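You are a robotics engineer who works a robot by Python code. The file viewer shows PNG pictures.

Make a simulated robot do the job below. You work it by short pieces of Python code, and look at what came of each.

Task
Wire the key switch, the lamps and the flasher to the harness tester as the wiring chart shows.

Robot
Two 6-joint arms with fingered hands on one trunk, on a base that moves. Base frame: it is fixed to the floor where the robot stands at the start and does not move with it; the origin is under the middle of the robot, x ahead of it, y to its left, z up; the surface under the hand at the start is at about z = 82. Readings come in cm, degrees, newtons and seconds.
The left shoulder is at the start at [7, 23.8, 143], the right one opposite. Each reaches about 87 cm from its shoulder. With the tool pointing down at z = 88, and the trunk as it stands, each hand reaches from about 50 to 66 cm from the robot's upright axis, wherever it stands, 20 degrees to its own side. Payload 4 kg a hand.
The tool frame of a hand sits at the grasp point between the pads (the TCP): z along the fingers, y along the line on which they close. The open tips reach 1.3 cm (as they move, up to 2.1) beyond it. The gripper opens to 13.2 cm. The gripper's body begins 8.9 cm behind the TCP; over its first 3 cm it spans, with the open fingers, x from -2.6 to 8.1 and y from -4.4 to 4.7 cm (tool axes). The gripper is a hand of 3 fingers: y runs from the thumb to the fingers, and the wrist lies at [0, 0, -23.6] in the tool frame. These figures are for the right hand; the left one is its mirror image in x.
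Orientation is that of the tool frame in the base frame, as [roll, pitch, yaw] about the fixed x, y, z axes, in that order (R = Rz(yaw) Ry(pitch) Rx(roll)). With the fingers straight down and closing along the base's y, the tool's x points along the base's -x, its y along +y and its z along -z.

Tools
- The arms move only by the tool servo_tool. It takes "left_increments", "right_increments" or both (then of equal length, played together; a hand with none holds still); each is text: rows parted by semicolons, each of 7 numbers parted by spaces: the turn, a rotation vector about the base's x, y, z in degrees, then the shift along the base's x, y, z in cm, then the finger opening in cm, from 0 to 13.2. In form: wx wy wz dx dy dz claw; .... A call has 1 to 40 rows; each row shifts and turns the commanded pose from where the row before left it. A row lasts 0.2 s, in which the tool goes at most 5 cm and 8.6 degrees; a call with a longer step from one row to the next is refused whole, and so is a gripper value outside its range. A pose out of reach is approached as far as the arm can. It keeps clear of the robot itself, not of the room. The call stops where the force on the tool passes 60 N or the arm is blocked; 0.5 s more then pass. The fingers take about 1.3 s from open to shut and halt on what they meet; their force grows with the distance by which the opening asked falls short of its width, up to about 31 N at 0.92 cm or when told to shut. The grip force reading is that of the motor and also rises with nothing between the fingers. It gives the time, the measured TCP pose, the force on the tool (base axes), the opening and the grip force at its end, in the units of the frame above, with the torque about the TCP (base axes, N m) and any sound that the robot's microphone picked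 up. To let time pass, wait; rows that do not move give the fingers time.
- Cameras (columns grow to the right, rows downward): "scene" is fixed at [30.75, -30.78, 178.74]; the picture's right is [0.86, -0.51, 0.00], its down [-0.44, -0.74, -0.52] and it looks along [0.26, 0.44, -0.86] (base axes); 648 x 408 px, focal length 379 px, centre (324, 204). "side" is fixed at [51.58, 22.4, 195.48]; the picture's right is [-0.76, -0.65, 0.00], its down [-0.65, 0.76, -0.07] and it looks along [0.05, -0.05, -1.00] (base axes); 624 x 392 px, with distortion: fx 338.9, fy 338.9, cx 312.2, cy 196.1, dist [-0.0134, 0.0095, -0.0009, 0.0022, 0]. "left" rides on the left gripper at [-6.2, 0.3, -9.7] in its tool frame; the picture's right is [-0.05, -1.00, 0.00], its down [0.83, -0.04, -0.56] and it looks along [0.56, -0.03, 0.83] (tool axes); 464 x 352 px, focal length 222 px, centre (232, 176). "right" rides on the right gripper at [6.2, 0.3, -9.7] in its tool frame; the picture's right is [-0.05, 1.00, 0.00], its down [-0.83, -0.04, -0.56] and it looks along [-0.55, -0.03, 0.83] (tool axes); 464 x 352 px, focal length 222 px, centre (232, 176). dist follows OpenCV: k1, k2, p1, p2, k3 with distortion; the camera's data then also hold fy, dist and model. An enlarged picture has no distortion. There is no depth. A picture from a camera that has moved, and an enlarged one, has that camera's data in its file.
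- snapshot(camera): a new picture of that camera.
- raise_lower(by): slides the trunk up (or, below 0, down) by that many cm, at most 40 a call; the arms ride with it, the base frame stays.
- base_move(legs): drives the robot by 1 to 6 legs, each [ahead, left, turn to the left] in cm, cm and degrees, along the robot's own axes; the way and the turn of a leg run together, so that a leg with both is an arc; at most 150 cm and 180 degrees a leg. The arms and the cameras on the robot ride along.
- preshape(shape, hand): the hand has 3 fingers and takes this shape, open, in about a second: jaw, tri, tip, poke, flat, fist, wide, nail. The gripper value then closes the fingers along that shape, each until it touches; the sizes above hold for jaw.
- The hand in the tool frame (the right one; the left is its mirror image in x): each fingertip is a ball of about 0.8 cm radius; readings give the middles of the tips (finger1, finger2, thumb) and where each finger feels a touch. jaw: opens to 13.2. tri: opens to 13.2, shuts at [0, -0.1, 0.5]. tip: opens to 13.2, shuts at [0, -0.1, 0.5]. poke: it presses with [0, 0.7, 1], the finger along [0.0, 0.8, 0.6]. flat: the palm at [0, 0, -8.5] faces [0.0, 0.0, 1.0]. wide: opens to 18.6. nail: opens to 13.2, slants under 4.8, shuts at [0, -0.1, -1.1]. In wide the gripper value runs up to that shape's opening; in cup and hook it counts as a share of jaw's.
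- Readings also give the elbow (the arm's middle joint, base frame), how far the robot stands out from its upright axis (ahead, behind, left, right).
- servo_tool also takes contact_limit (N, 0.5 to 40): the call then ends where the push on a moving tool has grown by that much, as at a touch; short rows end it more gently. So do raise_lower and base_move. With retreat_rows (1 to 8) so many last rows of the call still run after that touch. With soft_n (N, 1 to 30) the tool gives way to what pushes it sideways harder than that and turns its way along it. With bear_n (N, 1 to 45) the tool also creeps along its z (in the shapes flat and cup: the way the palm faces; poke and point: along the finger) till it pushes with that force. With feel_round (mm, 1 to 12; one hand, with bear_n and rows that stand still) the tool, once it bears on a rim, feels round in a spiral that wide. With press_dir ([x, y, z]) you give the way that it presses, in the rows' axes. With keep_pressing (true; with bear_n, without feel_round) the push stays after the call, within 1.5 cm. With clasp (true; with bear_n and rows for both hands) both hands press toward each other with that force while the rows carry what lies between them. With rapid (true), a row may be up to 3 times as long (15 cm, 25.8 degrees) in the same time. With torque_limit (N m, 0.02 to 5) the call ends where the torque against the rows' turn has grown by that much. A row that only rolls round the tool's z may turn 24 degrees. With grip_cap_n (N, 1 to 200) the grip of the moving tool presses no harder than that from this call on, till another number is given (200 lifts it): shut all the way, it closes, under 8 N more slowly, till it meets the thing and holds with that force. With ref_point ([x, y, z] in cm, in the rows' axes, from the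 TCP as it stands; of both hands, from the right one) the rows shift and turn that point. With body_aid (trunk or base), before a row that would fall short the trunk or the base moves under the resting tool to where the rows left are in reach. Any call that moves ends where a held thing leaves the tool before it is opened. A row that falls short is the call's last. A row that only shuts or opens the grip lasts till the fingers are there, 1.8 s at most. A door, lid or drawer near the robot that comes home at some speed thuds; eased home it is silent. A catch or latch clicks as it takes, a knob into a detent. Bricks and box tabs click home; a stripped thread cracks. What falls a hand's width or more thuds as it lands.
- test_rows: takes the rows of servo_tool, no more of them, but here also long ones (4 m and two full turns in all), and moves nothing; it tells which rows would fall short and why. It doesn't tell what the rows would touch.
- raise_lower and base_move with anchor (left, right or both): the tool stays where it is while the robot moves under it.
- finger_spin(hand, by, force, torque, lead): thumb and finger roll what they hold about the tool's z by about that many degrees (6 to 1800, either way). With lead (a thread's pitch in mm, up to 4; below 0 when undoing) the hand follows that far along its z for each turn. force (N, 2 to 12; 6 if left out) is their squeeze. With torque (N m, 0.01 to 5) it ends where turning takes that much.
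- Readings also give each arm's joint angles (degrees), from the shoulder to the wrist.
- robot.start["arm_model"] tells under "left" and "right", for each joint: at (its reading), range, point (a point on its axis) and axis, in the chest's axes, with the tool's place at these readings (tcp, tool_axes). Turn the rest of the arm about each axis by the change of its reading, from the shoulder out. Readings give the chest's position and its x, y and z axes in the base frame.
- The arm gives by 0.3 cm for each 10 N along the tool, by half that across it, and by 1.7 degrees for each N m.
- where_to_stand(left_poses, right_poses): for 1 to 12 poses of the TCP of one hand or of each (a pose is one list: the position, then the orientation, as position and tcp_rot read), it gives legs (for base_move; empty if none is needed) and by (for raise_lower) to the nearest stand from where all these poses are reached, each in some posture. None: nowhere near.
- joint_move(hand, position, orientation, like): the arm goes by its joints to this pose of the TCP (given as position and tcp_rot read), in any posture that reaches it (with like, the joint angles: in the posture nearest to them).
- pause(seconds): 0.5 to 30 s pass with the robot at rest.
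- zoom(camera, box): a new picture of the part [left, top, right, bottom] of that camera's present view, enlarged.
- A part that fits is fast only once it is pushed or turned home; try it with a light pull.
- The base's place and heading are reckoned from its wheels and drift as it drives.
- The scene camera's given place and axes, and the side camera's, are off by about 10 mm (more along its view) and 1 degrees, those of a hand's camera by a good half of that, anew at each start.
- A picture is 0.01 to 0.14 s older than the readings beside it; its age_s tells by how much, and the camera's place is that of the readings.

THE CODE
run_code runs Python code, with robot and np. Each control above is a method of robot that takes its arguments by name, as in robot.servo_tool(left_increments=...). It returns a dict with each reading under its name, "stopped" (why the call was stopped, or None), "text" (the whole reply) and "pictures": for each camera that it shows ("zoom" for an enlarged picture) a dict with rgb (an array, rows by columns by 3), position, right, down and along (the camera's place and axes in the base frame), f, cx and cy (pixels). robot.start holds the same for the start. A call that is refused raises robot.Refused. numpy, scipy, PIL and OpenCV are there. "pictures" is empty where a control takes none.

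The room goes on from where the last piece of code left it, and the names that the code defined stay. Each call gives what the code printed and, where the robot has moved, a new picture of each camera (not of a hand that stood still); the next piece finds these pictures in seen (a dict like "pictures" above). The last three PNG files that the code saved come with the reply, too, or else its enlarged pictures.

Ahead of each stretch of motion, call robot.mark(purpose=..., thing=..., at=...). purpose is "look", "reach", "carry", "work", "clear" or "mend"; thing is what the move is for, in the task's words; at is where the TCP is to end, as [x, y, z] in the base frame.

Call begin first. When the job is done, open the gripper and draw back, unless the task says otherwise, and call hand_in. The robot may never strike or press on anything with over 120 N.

Request:
begin()

```text
The code runs in /workdir/runs/start0.
clock: 0.0
left_position: [43.07, 35.48, 120.83]
left_tcp_rot: [-179.9, 0.0, 180.0]
left_force: [0.5, 0.2, -0.2]
left_torque: [0.01, 0.02, 0.02]
left_finger_gap: 13.2
left_gripper_force: 0.0
left_shape: jaw
left_fingertips: [[-1.21, 7.42, 0.51], [1.17, 7.38, 0.48], [0.07, -7.5, 0.45]]
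left_joint angles: [-23.3, 143.5, 0.0, 118.8, 129.8, -45.2, 113.8]
left_elbow: [20.01, 42.79, 165.23]
right_position: [62.11, -5.13, 98.59]
right_tcp_rot: [-179.9, -0.1, 180.0]
right_force: [0.8, -1.3, -0.3]
right_torque: [0.0, -0.01, -0.01]
right_finger_gap: 13.2
right_gripper_force: 0.0
right_shape: jaw
right_fingertips: [[1.2, 7.41, 0.48], [-1.26, 7.44, 0.54], [-0.03, -7.49, 0.36]]
right_joint angles: [46.9, -18.9, 0.0, 43.3, -12.8, -91.6, -76.3]
right_elbow: [31.34, -13.37, 124.4]
trunk travel left (down, up): [-87.5, 6.5]
robot x, y, heading: [0.14, 0.11, -0.0]
stands out: [66.6, 23.5, 50.5, 30.6]
chest position: [0.39, 0.12, 142.9]
chest axes: [[1.0, 0.0, -0.0029], [0.0, 1.0, -0.0012], [0.0029, 0.0012, 1.0]]
at 0 s; pictures: scene, right, left, side
```

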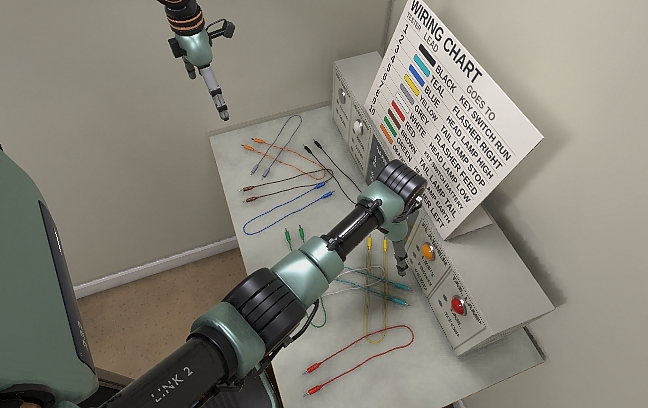

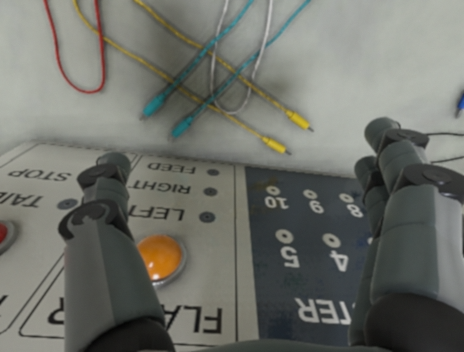

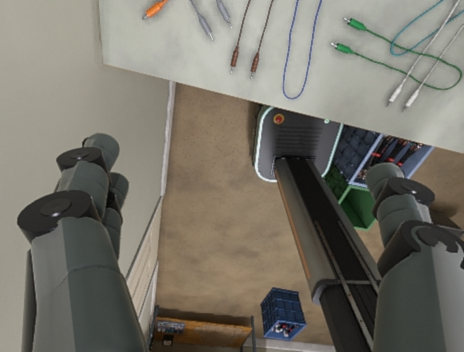

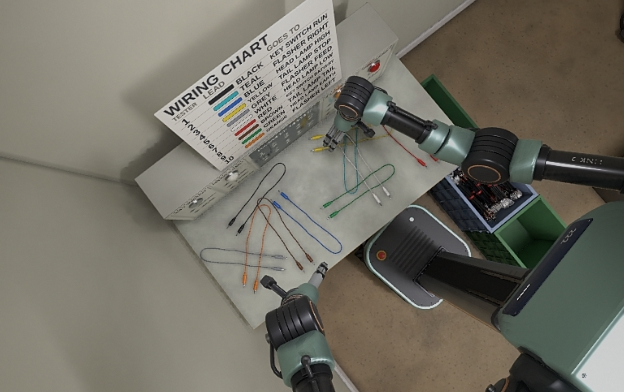

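```python
from PIL import Image
import cv2, os
print(robot.start.keys())
def Z(cam, box, name=None):
    r = robot.zoom(camera=cam, box=box)
    p = r['pictures']['zoom']
    if name: Image.fromarray(p['rgb']).save(name)
    return p
p=Z('scene',[360,0,560,250],'a.png'); print(p['rgb'].shape, {k:v for k,v in p.items() if k!='rgb'})
p=Z('side',[150,0,350,180],'b.png')
p=Z('scene',[310,40,470,230],'c.png')
print(robot.start['arm_model'])
```

```text
dict_keys(['stopped', 'text', 'clock', 'left_position', 'left_tcp_rot', 'left_force', 'left_torque', 'left_finger_gap', 'left_gripper_force', 'left_shape', 'left_fingertips', 'left_joint angles', 'left_elbow', 'right_position', 'right_tcp_rot', 'right_force', 'right_torque', 'right_finger_gap', 'right_gripper_force', 'right_shape', 'right_fingertips', 'right_joint angles', 'right_elbow', 'trunk travel left (down, up)', 'robot x, y, heading', 'stands out', 'chest position', 'chest axes', 'pictures', 'arm_model'])
(408, 648, 3) {'position': array([ 30.75, -30.78, 178.74]), 'right': array([ 0.858 , -0.5136,  0.    ]), 'down': array([-0.4402, -0.7353, -0.5153]), 'along': array([ 0.2647,  0.4422, -0.857 ]), 'f': 618.1, 'cx': 119.2, 'cy': 332.9, 'age_s': 0.087}
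{'left': {'at': [-23.32, 143.51, 0.0, 118.84, 129.77, -45.24, 113.83], 'range': [[-66.0, 170.0], [-23.0, 147.0], [0.0, 0.0], [2.0, 144.0], [-164.0, 164.0], [-115.0, 115.0], [-172.0, 172.0]], 'point': [[6.58, 16.62, 0.08], [6.58, 23.6, 0.09], [9.62, 29.31, 7.21], [19.47, 42.64, 22.63], [28.21, 41.31, 16.92], [42.22, 35.17, 1.88], [42.25, 35.18, -3.62]], 'axis': [[0.0, -1.0, -0.0012], [0.9195, 0.0005, -0.3932], [0.0, 0.0, 0.0], [-0.2338, 0.8046, -0.5458], [-0.653, 0.286, 0.7013], [-0.4042, -0.9147, -0.0033], [-0.005, -0.0014, 1.0]], 'slides': [False, False, False, False, False, False, False], 'tcp': [42.34, 35.2, -21.75], 'tool_axes': [[-1.0, 0.0001, -0.005], [0.0001, 1.0, 0.0014], [0.005, 0.0014, -1.0]]}, 'right': {'at': [46.93, -18.9, 0.0, 43.25, -12.79, -91.62, -76.32], 'range': [[-66.0, 170.0], [-23.0, 147.0], [0.0, 0.0], [2.0, 144.0], [-164.0, 164.0], [-115.0, 115.0], [-172.0, 172.0]], 'point': [[6.58, -16.95, 0.04], [6.58, -23.93, 0.04], [13.25, -20.81, -6.15], [30.83, -13.53, -18.41], [40.58, -10.48, -20.99], [61.41, -5.42, -20.28], [61.43, -5.41, -25.78]], 'axis': [[0.0, -1.0, -0.0012], [-0.6808, 0.0008, -0.7325], [0.0, 0.0, 0.0], [0.2373, -0.9458, -0.2216], [0.9712, 0.2359, 0.0331], [0.2361, -0.9717, -0.0005], [0.0046, 0.0016, -1.0]], 'slides': [False, False, False, False, False, False, False], 'tcp': [61.52, -5.38, -43.91], 'tool_axes': [[-1.0, 0.0004, -0.0046], [0.0004, 1.0, 0.0016], [0.0046, 0.0016, -1.0]]}}
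at 0 s; pictures: a.png, b.png, c.png
```

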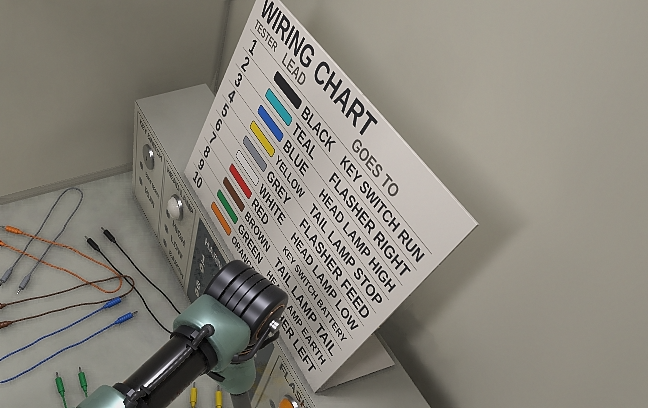

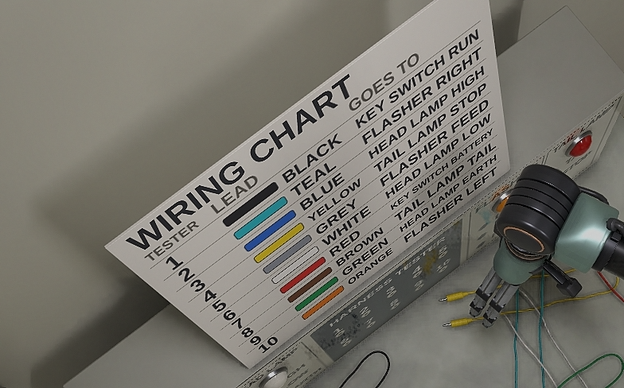

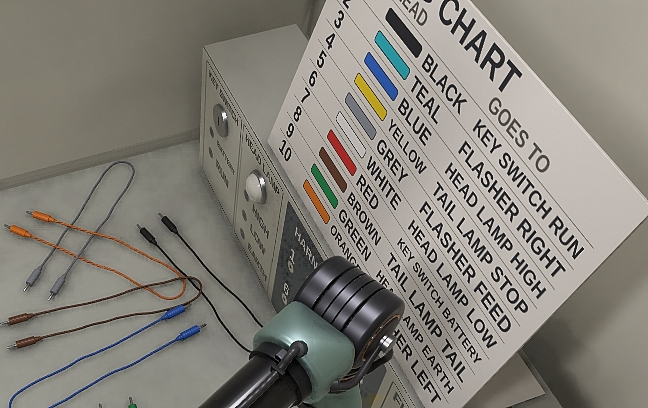

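```python
p=Z('side',[215,40,345,165],'a.png')
p=Z('side',[180,150,360,310],'b.png')
p=Z('side',[290,90,460,230],'c.png')
```

```text
at 0 s; pictures: a.png, b.png, c.png
```

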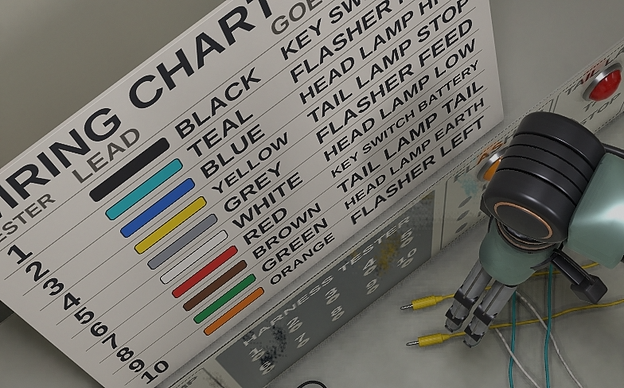

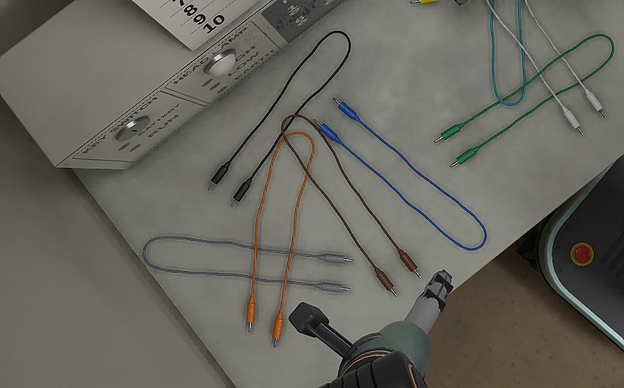

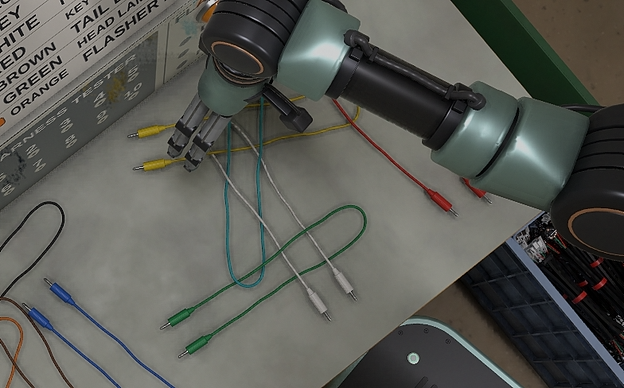

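```python
p=Z('scene',[320,60,420,200],'a.png')
p=Z('scene',[380,210,500,360],'b.png')
p=Z('scene',[270,215,440,405],'c.png')
```

```text
at 0 s; pictures: a.png, b.png, c.png
```

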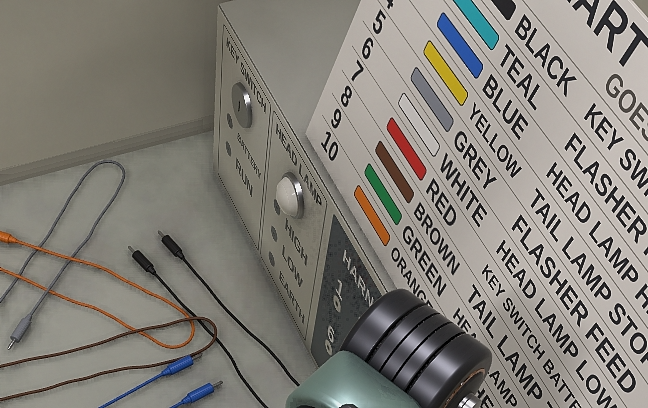

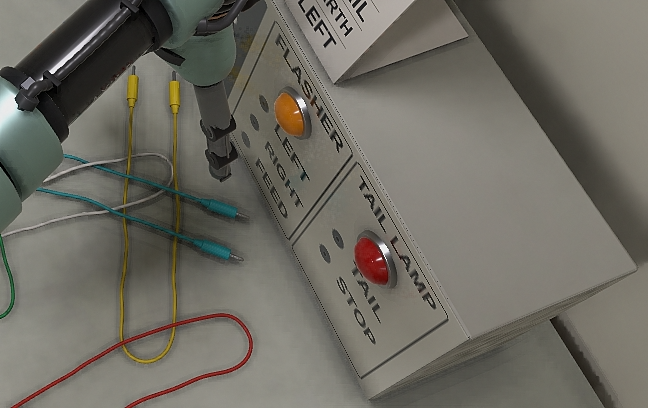

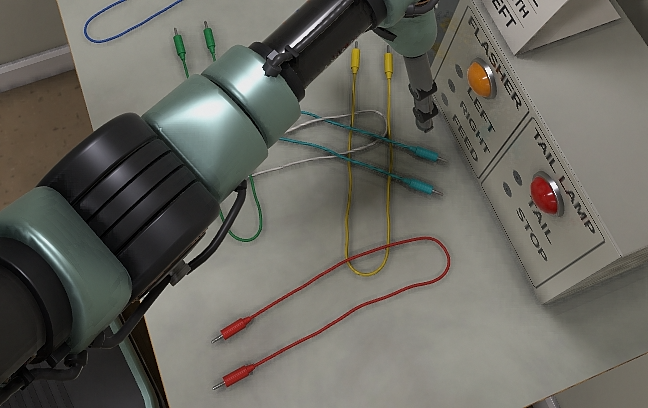

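```python
from scipy.spatial.transform import Rotation as Rot
np.set_printoptions(precision=2, suppress=True, linewidth=150)
S0=robot.start['pictures']
for k,v in S0.items(): print(k,{a:b for a,b in v.items() if a!='rgb'})
def ray(p,u,v):
    x=(u-p['cx'])/p['f']; y=(v-p['cy'])/p.get('fy',p['f'])
    if p.get('dist') is not None:
        K=np.array([[p['f'],0,p['cx']],[0,p.get('fy',p['f']),p['cy']],[0,0,1]])
        x,y=cv2.undistortPoints(np.array([[[u,v]]],float),K,np.array(p['dist'],float))[0,0]
    d=x*np.array(p['right'])+y*np.array(p['down'])+np.array(p['along'])
    return np.array(p['position'],float), d/np.linalg.norm(d)
def proj(p,X):
    X=np.asarray(X,float); d=X-np.array(p['position'])
    z=d@np.array(p['along']); x=d@np.array(p['right'])/z; y=d@np.array(p['down'])/z
    if p.get('dist') is not None:
        k1,k2,p1,p2,k3=p['dist']; r2=x*x+y*y; c=1+k1*r2+k2*r2**2+k3*r2**3
        x,y=x*c+2*p1*x*y+p2*(r2+2*x*x), y*c+p1*(r2+2*y*y)+2*p2*x*y
    return np.stack([p['cx']+p['f']*x,p['cy']+p.get('fy',p['f'])*y],-1)
def onplane(p,u,v,ax=2,val=82):
    o,d=ray(p,u,v); return o+d*(val-o[ax])/d[ax]
def tri(obs):
    A=np.zeros((3,3));b=np.zeros(3);rs=[]
    for p,u,v in obs:
        o,d=ray(p,u,v);M=np.eye(3)-np.outer(d,d);A+=M;b+=M@o;rs.append((o,M))
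    X=np.linalg.solve(A,b)
    return X,np.array([np.linalg.norm(M@(X-o)) for o,M in rs])
def ortho(p,o,eu,ev,W,H,s):
    uu,vv=np.meshgrid(np.arange(W),np.arange(H))
    X=np.array(o,float)+uu[...,None]/s*np.array(eu,float)+vv[...,None]/s*np.array(ev,float)
    m=proj(p,X).astype(np.float32)
    return cv2.remap(p['rgb'],m[...,0],m[...,1],cv2.INTER_CUBIC)
def save(im,n): Image.fromarray(np.ascontiguousarray(im)).save(n)
def topview(p,z=82.5,x1=85,y1=60,W=1100,H=600,s=10,grid=True):
    im=ortho(p,[x1,y1,z],[0,-1,0],[-1,0,0],W,H,s).copy()
    if grid:
        for y in range(-60,71,10):
            u=int((y1-y)*s); cv2.line(im,(u,0),(u,8),(255,255,0),1); cv2.putText(im,str(y),(u+2,18),0,0.4,(255,255,0),1)
        for x in range(20,100,10):
            v=int((x1-x)*s); cv2.line(im,(0,v),(8,v),(255,255,0),1); cv2.putText(im,str(x),(10,v+4),0,0.4,(255,255,0),1)
    return im
save(topview(S0['scene']),'a.png'); save(topview(S0['side']),'b.png'); save(topview(S0['right']),'c.png')
```

```text
scene {'position': array([ 30.75, -30.78, 178.74]), 'right': array([ 0.86, -0.51,  0.  ]), 'down': array([-0.44, -0.74, -0.52]), 'along': array([ 0.26,  0.44, -0.86]), 'f': 378.7, 'cx': 324.0, 'cy': 204.0, 'age_s': 0.087}
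right {'position': array([ 55.97,  -4.99, 108.45]), 'right': array([ 0.05,  1.  , -0.  ]), 'down': array([ 0.83, -0.04,  0.55]), 'along': array([ 0.55, -0.03, -0.83]), 'f': 222.0, 'cx': 232.0, 'cy': 176.0, 'age_s': 0.02}
left {'position': array([ 49.39,  35.74, 130.64]), 'right': array([ 0.05, -1.  ,  0.  ]), 'down': array([-0.83, -0.04,  0.56]), 'along': array([-0.56, -0.03, -0.83]), 'f': 222.0, 'cx': 232.0, 'cy': 176.0, 'age_s': 0.043}
side {'position': array([ 51.58,  22.4 , 195.48]), 'right': array([-0.76, -0.65,  0.  ]), 'down': array([-0.65,  0.76, -0.07]), 'along': array([ 0.05, -0.05, -1.  ]), 'f': 338.9, 'cx': 312.2, 'cy': 196.1, 'fy': 338.9, 'dist': array([-0.01,  0.01, -0.  ,  0.  ,  0.  ]), 'model': 'radial', 'age_s': 0.071}
at 0 s; pictures: a.png, b.png, c.png
```

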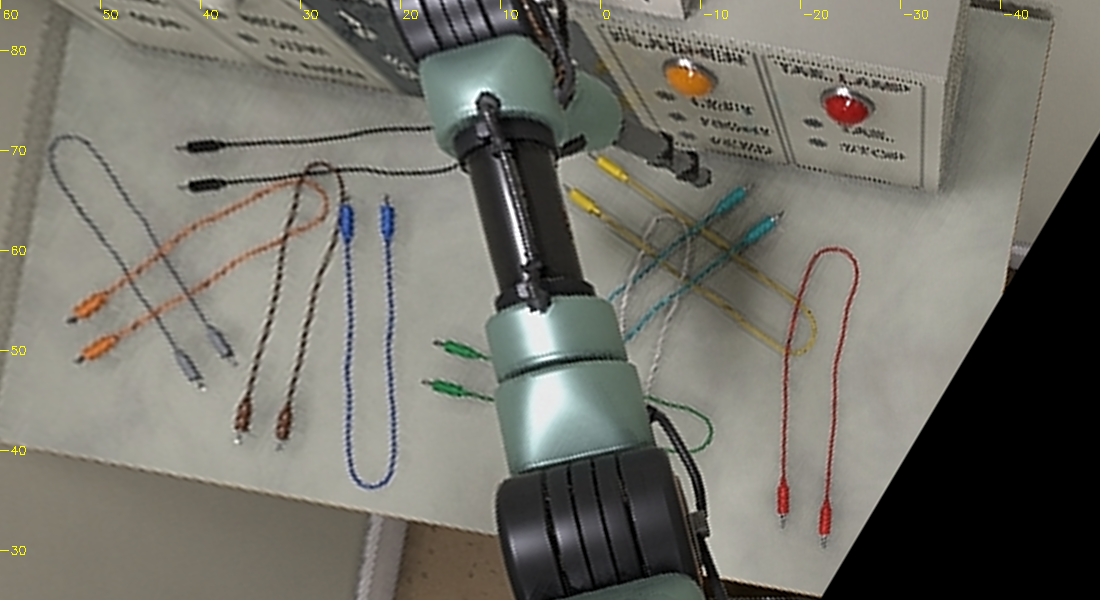

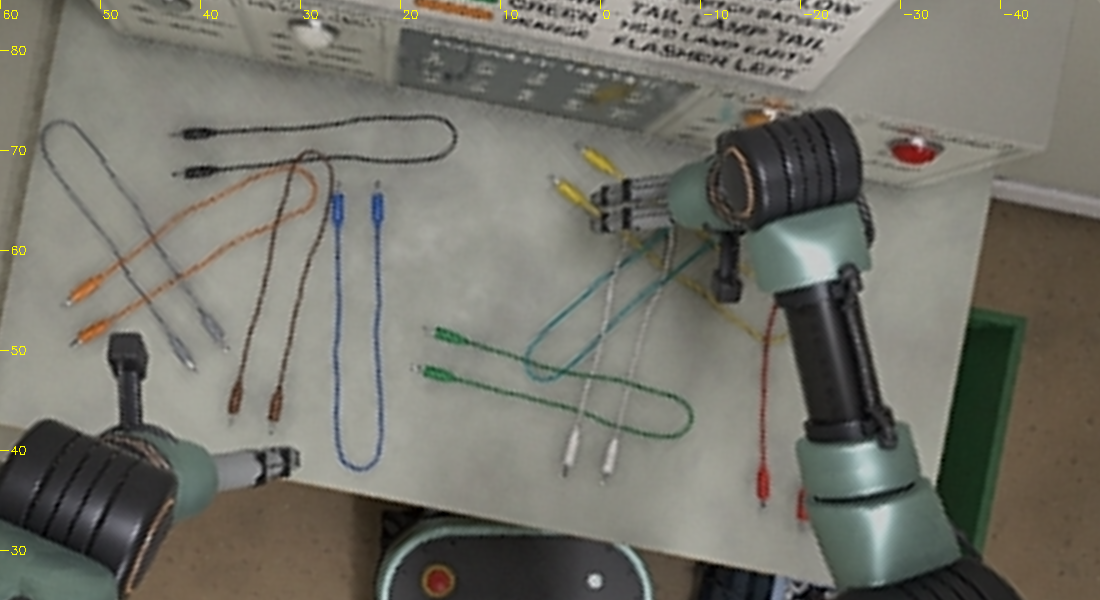

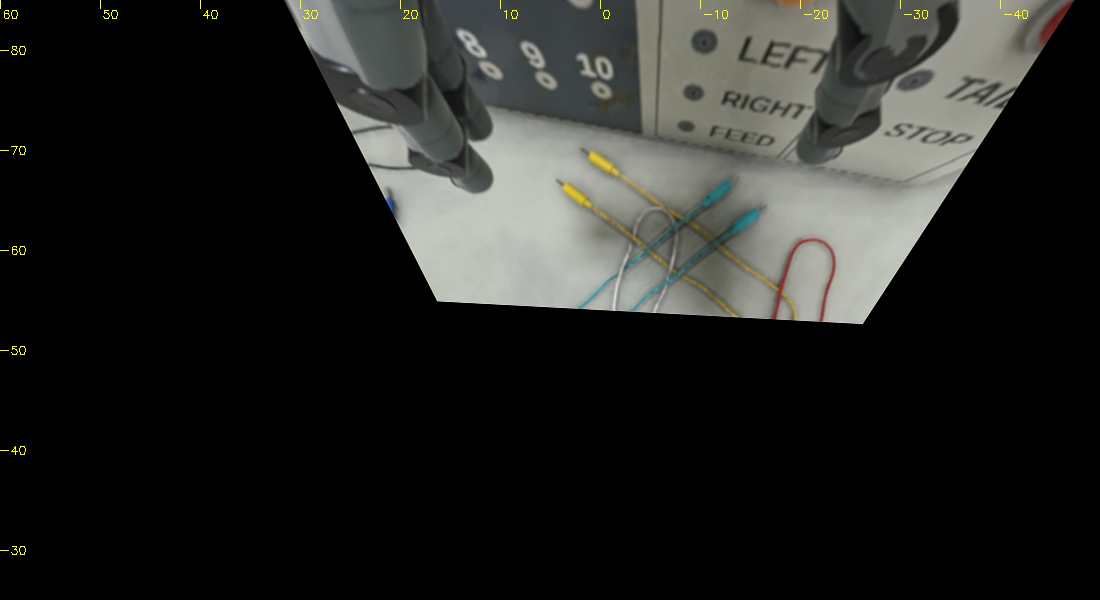

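```python
import time
pa=Z('right',[240,90,330,160],'a.png')
pb=Z('right',[180,150,380,300],'b.png')
pc=Z('right',[120,70,220,145],'c.png')
print({k:v for k,v in pa.items() if k!='rgb'}, pa['rgb'].shape)
```

```text
{'position': array([ 55.97,  -4.99, 108.45]), 'right': array([ 0.05,  1.  , -0.  ]), 'down': array([ 0.83, -0.04,  0.55]), 'along': array([ 0.55, -0.03, -0.83]), 'f': 1116.6, 'cx': -34.5, 'cy': 432.5, 'age_s': 0.02} (352, 464, 3)
at 0 s; pictures: a.png, b.png, c.png
```

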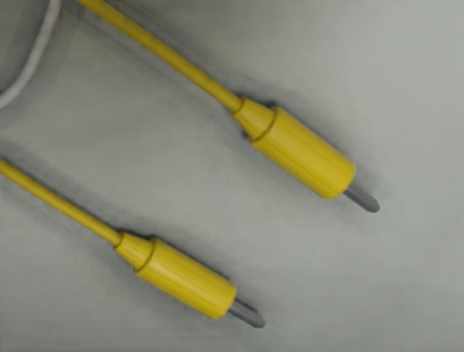

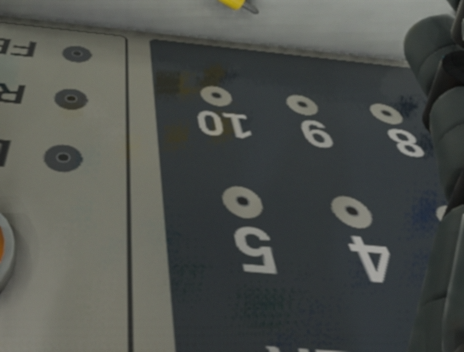

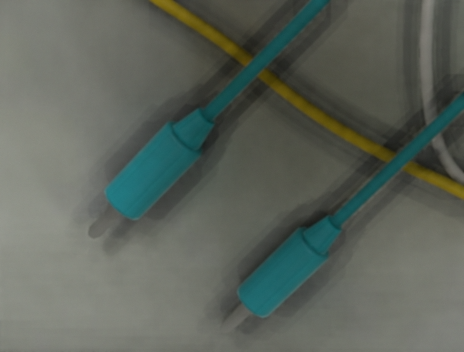

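```python
def rect_local(p,c,z,size=8,s=60):
    W=int(size*s)
    im=ortho(p,[c[0]+size/2,c[1]+size/2,z],[0,-1,0],[-1,0,0],W,W,s).copy()
    return im
save(rect_local(pa,[67.5,1.5],82.6,size=10),'a.png')
# panel base line from right cam
for u,v in [(10,27),(150,40),(405,67)]: print(onplane(pb,u,v))
r0=S0['right']
for u,v in [(26,143),(100,152),(350,177)]: print(onplane(r0,u,v))
t=np.array([np.sin(np.radians(11)),np.cos(np.radians(11)),0]); n=np.array([t[1],-t[0],0])
P0=onplane(pb,150,40)
def panelview(p,P0,t,s=12,l0=55,l1=-35,h=22):
    return ortho(p,P0+t*l0+np.array([0,0,h]),-t,[0,0,-1],int((l0-l1)*s),int((h+2)*s),s)
save(np.vstack([panelview(S0[k],P0,t) for k in ['scene','side','right']]),'b.png')
```

```text
[ 70.71 -12.33  82.  ]
[72.04 -4.1  82.  ]
[74.83 11.65 82.  ]
[ 66.97 -32.48  82.  ]
[ 68.77 -23.35  82.  ]
[74.62 10.95 82.  ]
at 0 s; pictures: a.png, b.png
```

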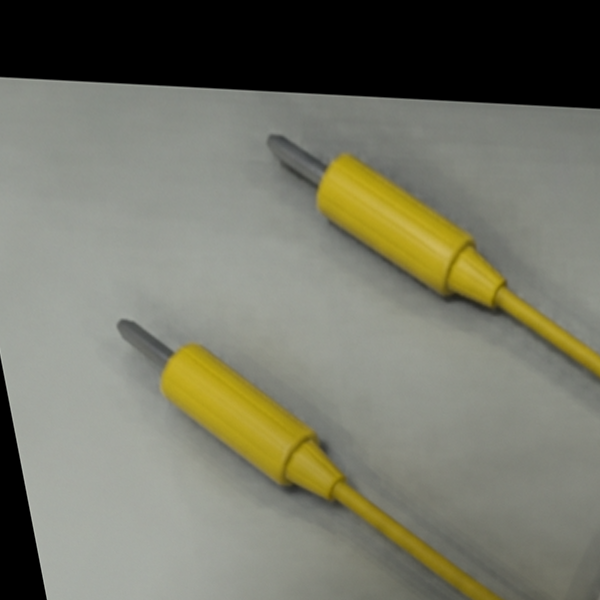

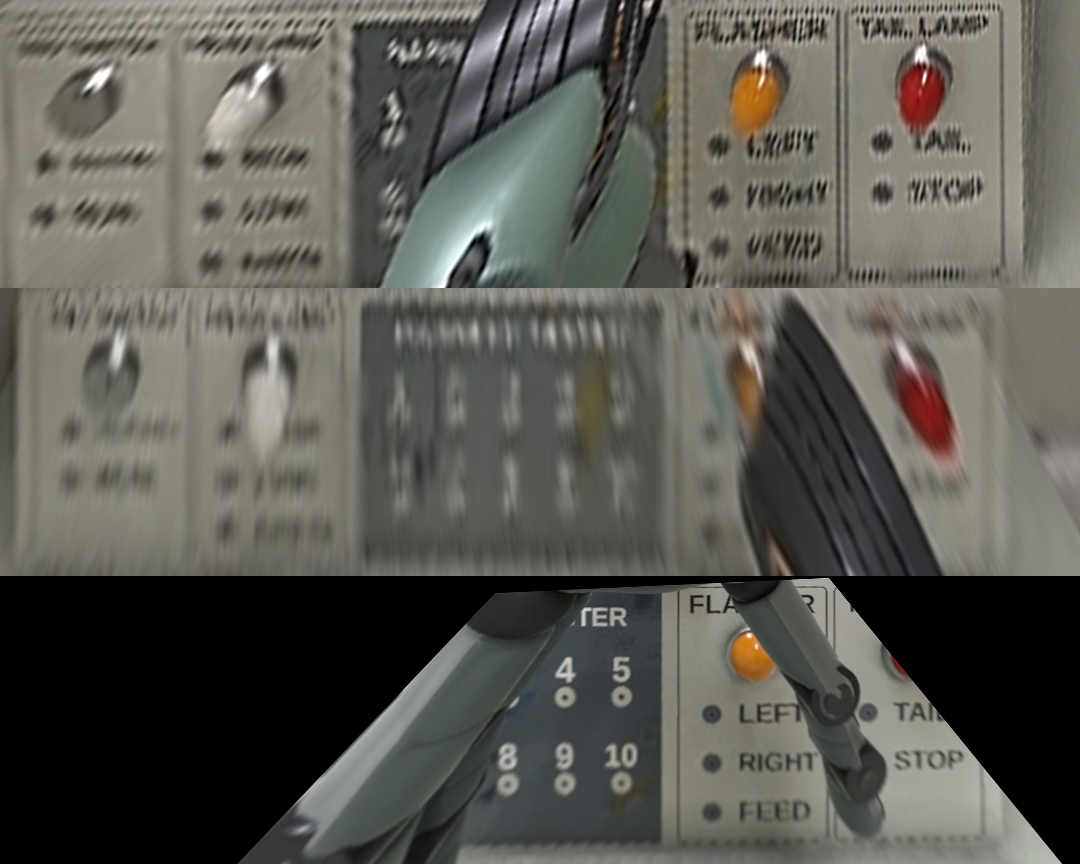

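```python
def Zat(cam,X,mag=6,name=None):
    p=CUR[cam]; u,v=proj(p,X); H,W=p['rgb'].shape[:2]; w=W/mag/2; h=H/mag/2
    u=min(max(u,w),W-w); v=min(max(v,h),H-h)
    return Z(cam,[float(u-w),float(v-h),float(u+w),float(v+h)],name)
CUR=dict(S0)
a=Zat('scene',[65,30,82.3],6); b=Zat('scene',[57,45,82.3],6); c=Zat('side',[47,0,82.3],6); d=Zat('scene',[56,-13,82.3],5)
up=lambda im,k=1.6: cv2.resize(im,None,fx=k,fy=k,interpolation=cv2.INTER_CUBIC)
save(np.vstack([up(a['rgb']),up(b['rgb'])]),'a.png'); save(np.vstack([up(c['rgb'])[:,:990],up(d['rgb'])[:,:990]]),'b.png')
e=Z('right',[150,10,310,130],'c.png')
l0=S0['left']
print([onplane(l0,u,v,2,0) for u,v in [(175,90),(163,200),(255,105),(340,125),(268,180),(345,128),(432,148),(370,190)]])
sd=S0['side']
print([onplane(sd,u,v,2,0) for u,v in [(365,260),(410,206),(430,308),(475,250),(445,180),(490,235),(540,197),(437,76)]])
```

```text
[array([18.42, 66.18,  0.  ]), array([-62.83,  82.66,   0.  ]), array([12.41, 20.33,  0.  ]), array([  2.97, -33.13,   0.  ]), array([-40.21,   5.19,   0.  ]), array([  1.22, -36.85,   0.  ]), array([ -9.38, -98.26,   0.  ]), array([-45.31, -71.49,   0.  ])]
[array([14.  , 19.88,  0.  ]), array([ 14.23, -20.64,   0.  ]), array([-31.2 ,  16.48,   0.  ]), array([-30.02, -25.48,   0.  ]), array([  8.48, -45.51,   0.  ]), array([-31.18, -37.74,  -0.  ]), array([-39.42, -73.68,   0.  ]), array([ 51.31, -90.56,   0.  ])]
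at 0 s; pictures: a.png, b.png, c.png
```

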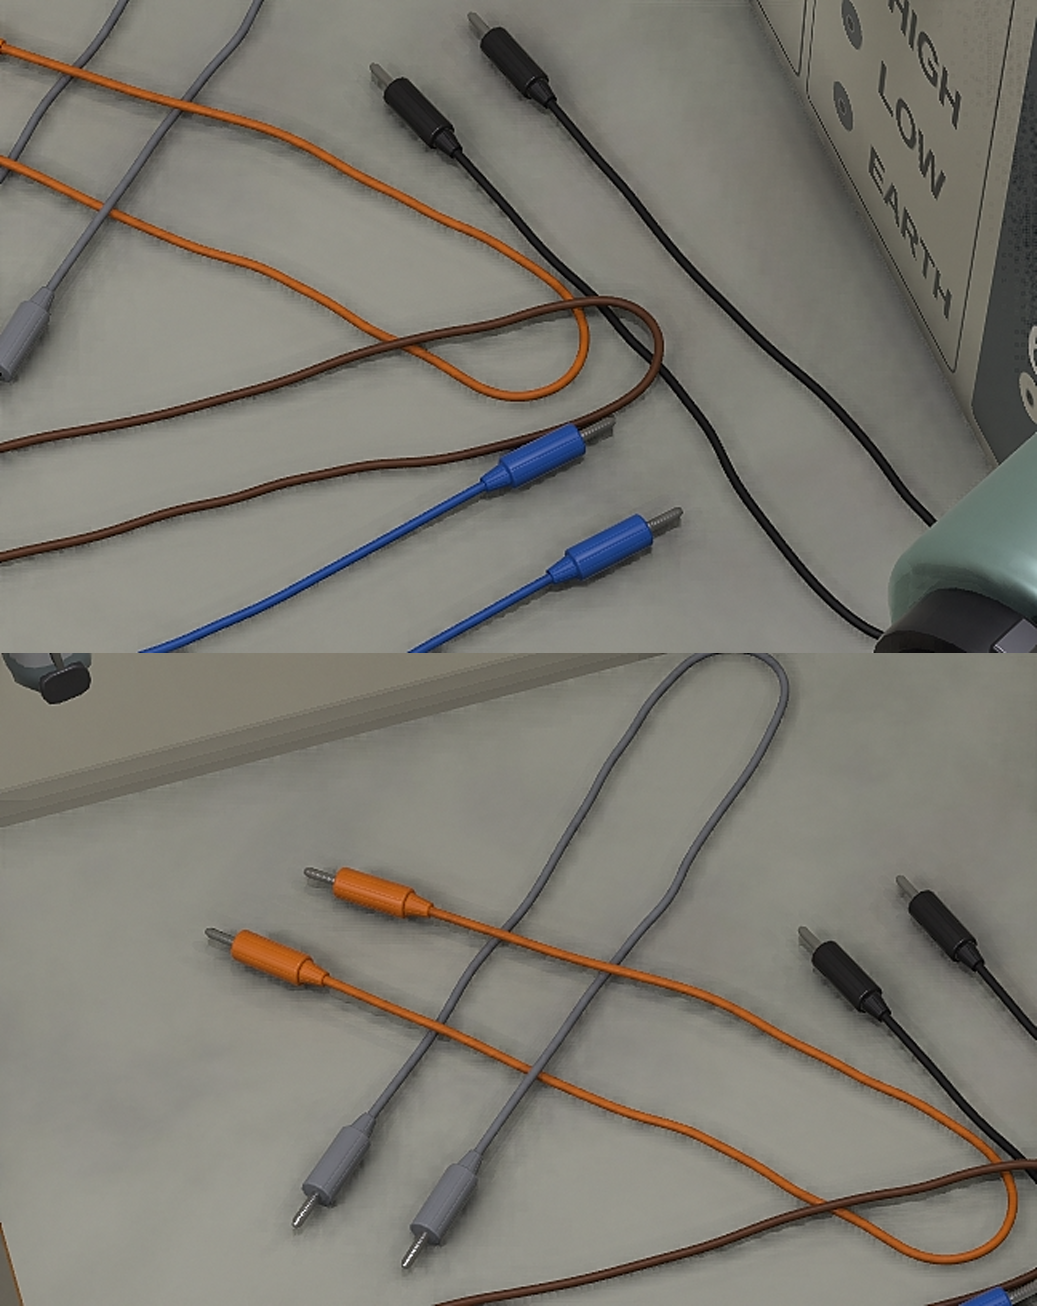

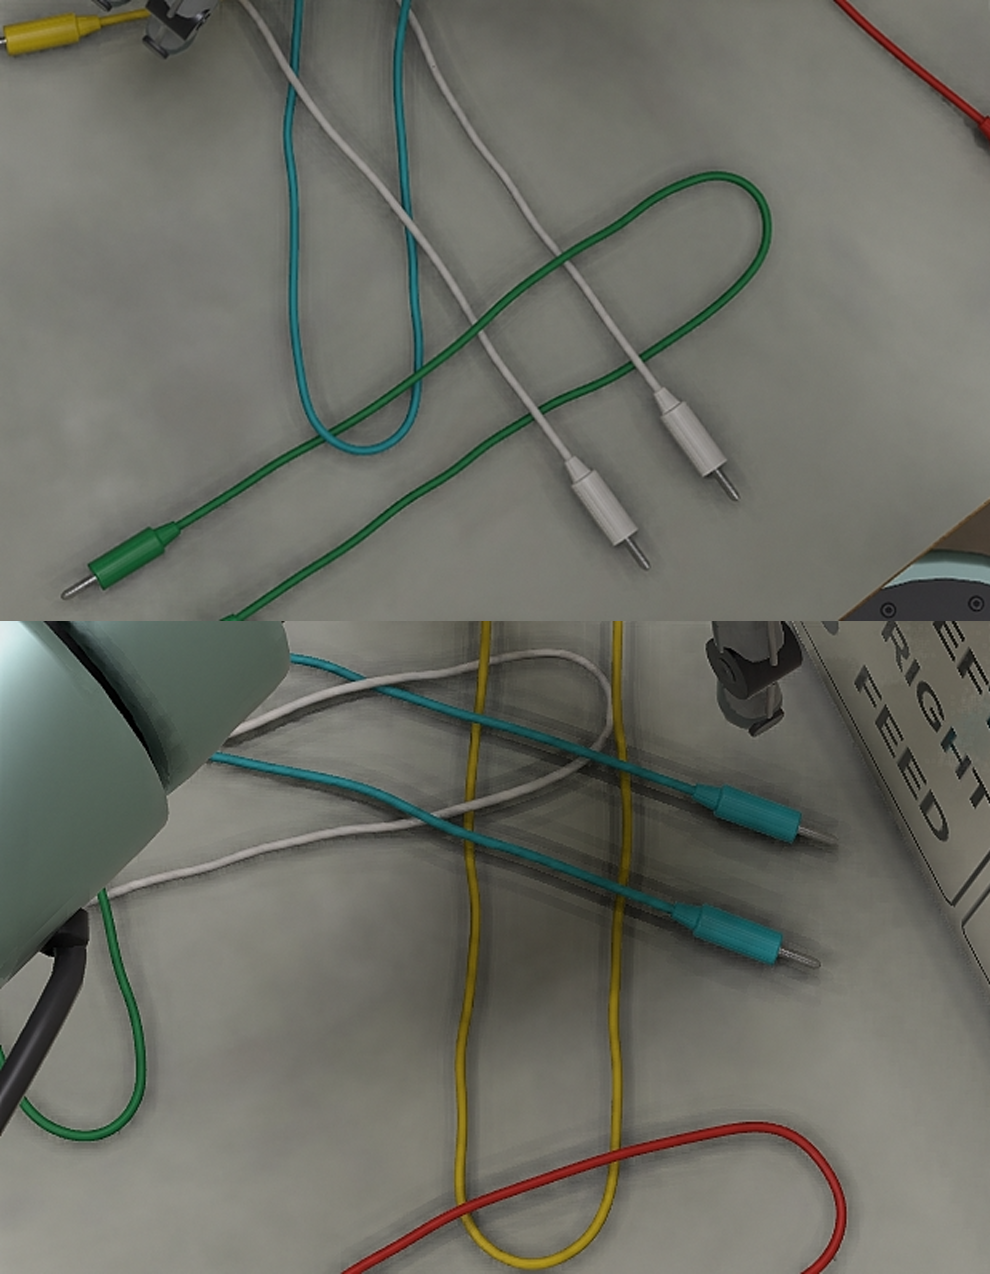

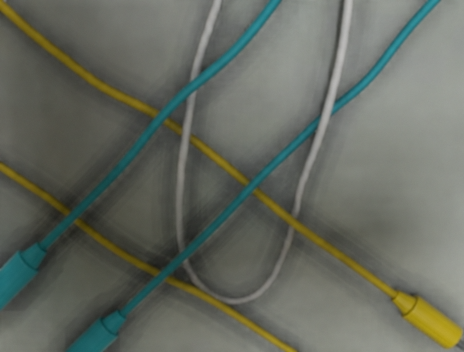

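```python
from scipy.optimize import least_squares
AM=robot.start['arm_model']
def FK(h,q,full=False):
    m=AM[h]; R=np.eye(3); p=np.zeros(3); pts=[]
    for i in range(7):
        c=np.array(m['point'][i]); pts.append(R@c+p)
        if i==2: continue
        ax=np.array(m['axis'][i]); ax=ax/np.linalg.norm(ax)
        Ri=Rot.from_rotvec(ax*np.radians(q[i]-m['at'][i])).as_matrix()
        p=p+R@(c-Ri@c); R=R@Ri
    T=R@np.array(m['tcp'])+p; Rt=R@np.array(m['tool_axes']).T
    return (T,Rt,np.array(pts)) if full else (T,Rt)
for h in ['left','right']:
    m=AM[h]; q=list(m['at'])
    for q in ([0,0,0,0,0,0,0],[0,0,0,90,0,0,0],[45,0,0,90,0,0,0],[0,45,0,90,0,0,0]):
        T,R,pts=FK(h,q,True); print(h,q,'elbow',pts[3],'wrist',pts[5],'tcp',T,'x',R[:,0],'z',R[:,2])
```

```text
left [0, 0, 0, 0, 0, 0, 0] elbow [  9.67  23.64 -31.96] wrist [  6.78  23.67 -63.51] tcp [  6.85  23.7  -87.14] x [-0.  1.  0.] z [ 0.  0. -1.]
left [0, 0, 0, 90, 0, 0, 0] elbow [  9.67  23.64 -31.96] wrist [ 41.22  23.63 -34.85] tcp [ 64.85  23.64 -34.78] x [-0.  1.  0.] z [1. 0. 0.]
left [45, 0, 0, 90, 0, 0, 0] elbow [ 31.43  23.62 -20.39] wrist [55.78 23.59 -0.12] tcp [72.45 23.58 16.64] x [-0.  1.  0.] z [ 0.71 -0.    0.71]
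left [0, 45, 0, 90, 0, 0, 0] elbow [  9.64  46.29 -22.54] wrist [ 41.19  48.4  -24.56] tcp [ 64.82  48.41 -24.49] x [-0.    0.71  0.71] z [1. 0. 0.]
right [0, 0, 0, 0, 0, 0, 0] elbow [  9.66 -23.9  -32.01] wrist [  6.77 -23.86 -63.57] tcp [  6.83 -23.84 -87.2 ] x [0. 1. 0.] z [ 0.  0. -1.]
right [0, 0, 0, 90, 0, 0, 0] elbow [  9.66 -23.9  -32.01] wrist [ 41.22 -23.89 -34.91] tcp [ 64.85 -23.9  -34.84] x [-0.  1.  0.] z [1. 0. 0.]
right [45, 0, 0, 90, 0, 0, 0] elbow [ 31.42 -23.91 -20.45] wrist [ 55.78 -23.93  -0.18] tcp [ 72.45 -23.96  16.58] x [-0.  1.  0.] z [ 0.71 -0.    0.71]
right [0, 45, 0, 90, 0, 0, 0] elbow [  9.64 -46.58 -22.64] wrist [ 41.2  -48.68 -24.67] tcp [ 64.83 -48.69 -24.6 ] x [ 0.    0.71 -0.71] z [1. 0. 0.]
at 0 s; pictures: none, as the robot has not moved
```

```python
def Rz(a): a=np.radians(a); return np.array([[np.cos(a),-np.sin(a),0],[np.sin(a),np.cos(a),0],[0,0,1]])
def Rx(a): a=np.radians(a); return np.array([[1,0,0],[0,np.cos(a),-np.sin(a)],[0,np.sin(a),np.cos(a)]])
def Ry(a): a=np.radians(a); return np.array([[np.cos(a),0,np.sin(a)],[0,1,0],[-np.sin(a),0,np.cos(a)]])
ez=np.array([0,0,1.])
def dvec(y): return np.array([np.cos(np.radians(y)),np.sin(np.radians(y)),0])
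def Rtool(h,yaw,th,opt='A'):
    d=dvec(yaw); c,s=np.cos(np.radians(th)),np.sin(np.radians(th))
    z=-c*ez+s*d; f=c*d+s*ez
    x=-f if (h=='right')==(opt=='A') else f
    return np.stack([x,np.cross(z,x),z],1)
LIM=np.array(AM['left']['range'])
wrap=lambda a:(a+180)%360-180
R0=np.array([[0,1,0],[1,0,0],[0,0,-1.]])
def IK(h,T,R,stand):
    # stand: chest x,y,z,heading. returns list of (q, elbow world, margin)
    C=np.array(stand[:3],float); Rc=Rz(stand[3]); sg=1 if h=='left' else -1
    W=Rc.T@(T-23.63*R[:,2]-C); Rl=Rc.T@R
    S=np.array([6.58,23.6 if h=='left' else -23.93,0.06]); w=W-S; D=np.linalg.norm(w)
    e=np.array([3.09,0,-32.04]); f=np.array([-2.89,0,-31.56]); le,lf=np.linalg.norm(e),np.linalg.norm(f)
    c=(D*D-le*le-lf*lf)/(2*le*lf)
    if abs(c)>1: return []
    off=np.degrees(np.arctan2(3.09,32.04)+np.arctan2(2.89,31.56))
    q4=np.degrees(np.arccos(c))+off
    v=e+Ry(-q4)@f
    s2=sg*w[1]/(-v[2])
    if abs(s2)>1: return []
    out=[]
    for q2 in (np.degrees(np.arcsin(s2)),180-np.degrees(np.arcsin(s2))):
        v2=Rx(sg*q2)@v
        q1=wrap(np.degrees(np.arctan2(w[0],-w[2])-np.arctan2(v2[0],-v2[2])))
        Rs=Ry(-q1)@Rx(sg*q2); Rf=Rs@Ry(-q4)
        M=Rf.T@Rl@R0.T
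        el=C+Rc@(S+Rs@e)
        a,b,c_=Rot.from_matrix(M).as_euler('ZXZ' if WAX[h]=='X' else 'ZYZ',degrees=True)
        for (a_,b_,cc) in ((a,b,c_),(wrap(a+180),-b,wrap(c_+180))):
            q=np.array([q1,q2,0,q4,WS[h][0]*a_,WS[h][1]*b_,WS[h][2]*cc])
            mg=np.minimum(q-LIM[:,0],LIM[:,1]-q); mg[2]=999
            out.append((q,el,mg.min()))
    return out
WAX={};WS={}
for h in ['left','right']:
    _,Ra=FK(h,[0]*7); s=[]
    for i in (4,5,6):
        q=[0]*7; q[i]=20; _,Rb=FK(h,q); rv=Rot.from_matrix(Rb@Ra.T).as_rotvec(degrees=True); print(h,i,rv); s.append(np.sign(rv[np.argmax(abs(rv))]))
        if i==5: WAX[h]='XYZ'[np.argmax(abs(rv))]
    WS[h]=s
st=robot.start
for h in ['left','right']:
    R=Rot.from_euler('xyz',st[h+'_tcp_rot'],degrees=True).as_matrix()
    print(st[h+'_joint angles'])
    for s in IK(h,np.array(st[h+'_position']),R,[0.39,0.12,142.9,0]): print('  ',s)
```

```text
left 4 [-0.06 -0.02 20.  ]
left 5 [  0.   -20.    -0.02]
left 6 [-0.06 -0.02 20.  ]
right 4 [  0.06   0.02 -20.  ]
right 5 [ -0.   -20.    -0.02]
right 6 [  0.06   0.02 -20.  ]
[-23.3, 143.5, 0.0, 118.8, 129.8, -45.2, 113.8]
   (array([  28.75,   36.33,    0.  ,  117.72,   52.43, -138.92,  114.92]), array([ 22.09,  42.7 , 121.82]), np.float64(-23.919212245727834))
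   (array([  28.75,   36.33,    0.  ,  117.72, -127.57,  138.92,  -65.08]), array([ 22.09,  42.7 , 121.82]), np.float64(-23.919212245727834))
   (array([-23.99, 143.67,   0.  , 117.72, 130.64, -45.36, 112.68]), array([ 20.29,  42.7 , 165.29]), np.float64(3.3324747708374503))
   (array([-23.99, 143.67,   0.  , 117.72, -49.36,  45.36, -67.32]), array([ 20.29,  42.7 , 165.29]), np.float64(3.3324747708374503))
[46.9, -18.9, 0.0, 43.3, -12.8, -91.6, -76.3]
   (array([ 48.5 , -18.77,   0.  ,  39.7 , -12.38, -89.88, -75.66]), array([ 31.74, -13.5 , 125.18]), np.float64(4.2251737519351735))
   (array([ 48.5 , -18.77,   0.  ,  39.7 , 167.62,  89.88, 104.34]), array([ 31.74, -13.5 , 125.18]), np.float64(-3.6150684791447247))
   (array([ -89.7 ,  198.77,    0.  ,   39.7 , -179.96,  -50.71,  -71.25]), array([ 37.32, -13.5 , 140.03]), np.float64(-51.77482624806481))
   (array([-89.7 , 198.77,   0.  ,  39.7 ,   0.04,  50.71, 108.75]), array([ 37.32, -13.5 , 140.03]), np.float64(-51.77482624806481))
at 0 s; pictures: none, as the robot has not moved
```

```python
YAWP=-11.0
n=dvec(YAWP); t=dvec(YAWP+90)
def ab(a,b,z): return a*n+b*t+z*ez
SOCK0={'1':(31.6,94),'2':(27,94),'3':(22.4,94),'4':(17.6,94),'5':(13,94),'6':(31.6,86.7),'7':(27,86.7),'8':(22.4,86.7),'9':(17.6,86.7),'10':(13,86.7),
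'BATT':(59,92.5),'RUN':(59,88.5),'HIGH':(46,92.5),'LOW':(46,88.5),'EARTH':(46,84.5),'LEFT':(5.5,92.5),'RIGHT':(5.5,88.5),'FEED':(5.5,84.5),'TAIL':(-7.6,92.5),'STOP':(-7.6,88.5)}
PL0={'black':[(71,40,91),(67,40,91)],'grey':[(51,38,213),(49,41,213)],'orange':[(55,51,122),(51,50,122)],'brown':[(44,36,171),(43,32,171)],'blue':[(63.5,26,0),(63.5,22,0)],
'green':[(51,15,77),(47,16,77)],'white':[(39,2,170),(38,-2,170)],'teal':[(65.5,-12,-52),(63,-15,-52)],'yellow':[(69,0,55),(66,2.5,55)],'red':[(36,-17,178),(33,-21,178)]}
def bestIK(h,T,R,stand):
    s=IK(h,np.array(T,float),R,stand)
    s=[x for x in s[:2]]
    if not s: return None
    s=[x for x in s if x[0][5]<0]
    return s[0]
def mg(h,T,R,stand):
    s=bestIK(h,T,R,stand)
    if s is None: return -99
    return min(s[2],s[0][3]-22)
def report(stand,th=35,opt='A'):
    print('stand',stand)
    for h in ['left','right']:
        print(h,'sock',' '.join(f"{k}:{min(mg(h,ab(70.2,b,z),Rtool(h,YAWP,th,opt),stand),mg(h,ab(64,b,z),Rtool(h,YAWP,th,opt),stand)):.0f}" for k,(b,z) in SOCK0.items()))
        print(h,'plug',' '.join(f"{k}:"+'/'.join(f"{min(mg(h,[x,y,82.8],Rtool(h,yw,th,opt),stand),mg(h,[x,y,88],Rtool(h,yw,th,opt),stand)):.0f}" for x,y,yw in v) for k,v in PL0.items()))
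for a,b,z,hd in [(0,0,130,0),(10,20,140,-11),(10,20,132,-11),(12,15,137,-11),(8,10,135,0),(12,25,137,-11)]:
    c=ab(a,b,0); report([round(c[0],1),round(c[1],1),z,hd])
```

```text
stand [np.float64(0.0), np.float64(0.0), 130, 0]
left sock 1:19 2:13 3:6 4:-1 5:-7 6:19 7:14 8:8 9:2 10:-4 BATT:-99 RUN:-99 HIGH:20 LOW:9 EARTH:-99 LEFT:-15 RIGHT:-13 FEED:-10 TAIL:-99 STOP:-99
left plug black:-99/-99 grey:-99/-99 orange:-99/7 brown:-18/-20 blue:27/20 green:-11/-15 white:-16/-13 teal:-4/-8 yellow:-99/-99 red:-99/-99
right sock 1:-99 2:-99 3:-99 4:-15 5:-14 6:-99 7:-99 8:-99 9:-99 10:-10 BATT:-99 RUN:-99 HIGH:-99 LOW:-99 EARTH:-99 LEFT:-8 RIGHT:-6 FEED:-3 TAIL:10 STOP:11
right plug black:-99/-99 grey:-99/-99 orange:-99/-99 brown:-99/-99 blue:-99/-99 green:-14/-21 white:-13/-17 teal:-2/-1 yellow:10/6 red:-27/-30
stand [np.float64(13.6), np.float64(17.7), 140, -11]
left sock 1:-2 2:-10 3:-17 4:-22 5:-25 6:3 7:-3 8:-9 9:-13 10:-16 BATT:47 RUN:44 HIGH:27 LOW:27 EARTH:26 LEFT:-26 RIGHT:-99 FEED:-99 TAIL:-99 STOP:-99
left plug black:18/17 grey:0/3 orange:0/-1 brown:-14/-14 blue:4/-3 green:-24/-29 white:-18/-99 teal:-99/-99 yellow:-99/-99 red:-99/-99
right sock 1:-27 2:-26 3:-22 4:-17 5:-11 6:-18 7:-17 8:-14 9:-9 10:-4 BATT:-99 RUN:-99 HIGH:-99 LOW:-99 EARTH:-99 LEFT:4 RIGHT:6 FEED:8 TAIL:29 STOP:28
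right plug black:-99/-99 grey:-99/-99 orange:-99/-99 brown:-99/-99 blue:-28/-27 green:-5/-10 white:-9/-12 teal:4/7 yellow:7/9 red:-13/-12
stand [np.float64(13.6), np.float64(17.7), 132, -11]
left sock 1:-9 2:-19 3:-27 4:-34 5:-37 6:-2 7:-11 8:-17 9:-23 10:-26 BATT:36 RUN:41 HIGH:28 LOW:27 EARTH:27 LEFT:-36 RIGHT:-31 FEED:-26 TAIL:-99 STOP:-99
left plug black:9/7 grey:-8/-3 orange:-13/-15 brown:-29/-28 blue:-2/-12 green:-37/-51 white:-28/-29 teal:-20/-23 yellow:-99/-99 red:-99/-99
right sock 1:-39 2:-38 3:-34 4:-28 5:-20 6:-28 7:-27 8:-23 9:-18 10:-11 BATT:-99 RUN:-99 HIGH:-99 LOW:-99 EARTH:-99 LEFT:-1 RIGHT:1 FEED:4 TAIL:30 STOP:30
right plug black:-99/-99 grey:-99/-99 orange:-99/-99 brown:-99/-30 blue:-44/-43 green:-15/-23 white:-21/-24 teal:-0/4 yellow:15/12 red:-27/-25
stand [np.float64(14.6), np.float64(12.4), 137, -11]
left sock 1:5 2:-6 3:-16 4:-24 5:-30 6:9 7:0 8:-7 9:-14 10:-19 BATT:44 RUN:50 HIGH:34 LOW:36 EARTH:34 LEFT:-33 RIGHT:-26 FEED:-21 TAIL:-99 STOP:-99
left plug black:16/13 grey:1/5 orange:-3/-5 brown:-18/-20 blue:14/4 green:-29/-37 white:-22/-24 teal:-15/-20 yellow:-99/-99 red:-99/-99
right sock 1:-35 2:-36 3:-35 4:-31 5:-26 6:-25 7:-25 8:-23 9:-20 10:-15 BATT:-99 RUN:-99 HIGH:-99 LOW:-99 EARTH:-99 LEFT:-10 RIGHT:-6 FEED:-3 TAIL:20 STOP:20
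right plug black:-99/-99 grey:-99/-99 orange:-99/-99 brown:-99/-99 blue:-35/-35 green:-19/-27 white:-11/-12 teal:-6/-3 yellow:10/5 red:-19/-19
stand [np.float64(9.8), np.float64(8.3), 135, 0]
left sock 1:3 2:-6 3:-14 4:-22 5:-28 6:6 7:-1 8:-8 9:-14 10:-19 BATT:40 RUN:32 HIGH:26 LOW:26 EARTH:26 LEFT:-31 RIGHT:-26 FEED:-21 TAIL:-99 STOP:-99
left plug black:-99/17 grey:-9/-9 orange:3/-0 brown:-20/-21 blue:11/2 green:-28/-35 white:-22/-24 teal:-16/-20 yellow:-99/-99 red:-99/-99
right sock 1:-24 2:-24 3:-23 4:-21 5:-16 6:-99 7:-17 8:-16 9:-13 10:-9 BATT:-99 RUN:-99 HIGH:-99 LOW:-99 EARTH:-99 LEFT:-3 RIGHT:-0 FEED:3 TAIL:27 STOP:26
right plug black:-99/-99 grey:-99/-99 orange:-99/-99 brown:-99/-99 blue:-27/-27 green:-13/-21 white:-15/-18 teal:1/4 yellow:17/12 red:-23/-21
stand [np.float64(16.5), np.float64(22.3), 137, -11]
left sock 1:-17 2:-25 3:-31 4:-34 5:-36 6:-9 7:-15 8:-19 9:-23 10:-25 BATT:35 RUN:40 HIGH:16 LOW:17 EARTH:18 LEFT:-32 RIGHT:-99 FEED:-99 TAIL:-99 STOP:-99
left plug black:12/9 grey:-5/-2 orange:-6/-7 brown:-19/-16 blue:-11/-18 green:-32/-40 white:-25/-99 teal:-99/-99 yellow:-99/-99 red:-99/-99
right sock 1:-34 2:-30 3:-24 4:-16 5:-7 6:-23 7:-19 8:-14 9:-8 10:-0 BATT:-99 RUN:-99 HIGH:-99 LOW:-99 EARTH:-99 LEFT:12 RIGHT:14 FEED:15 TAIL:35 STOP:38
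right plug black:-99/-99 grey:-99/-99 orange:-99/-99 brown:-27/-28 blue:-37/-34 green:-6/-5 white:-17/-19 teal:9/14 yellow:10/11 red:-17/-13
at 0 s; pictures: none, as the robot has not moved
```

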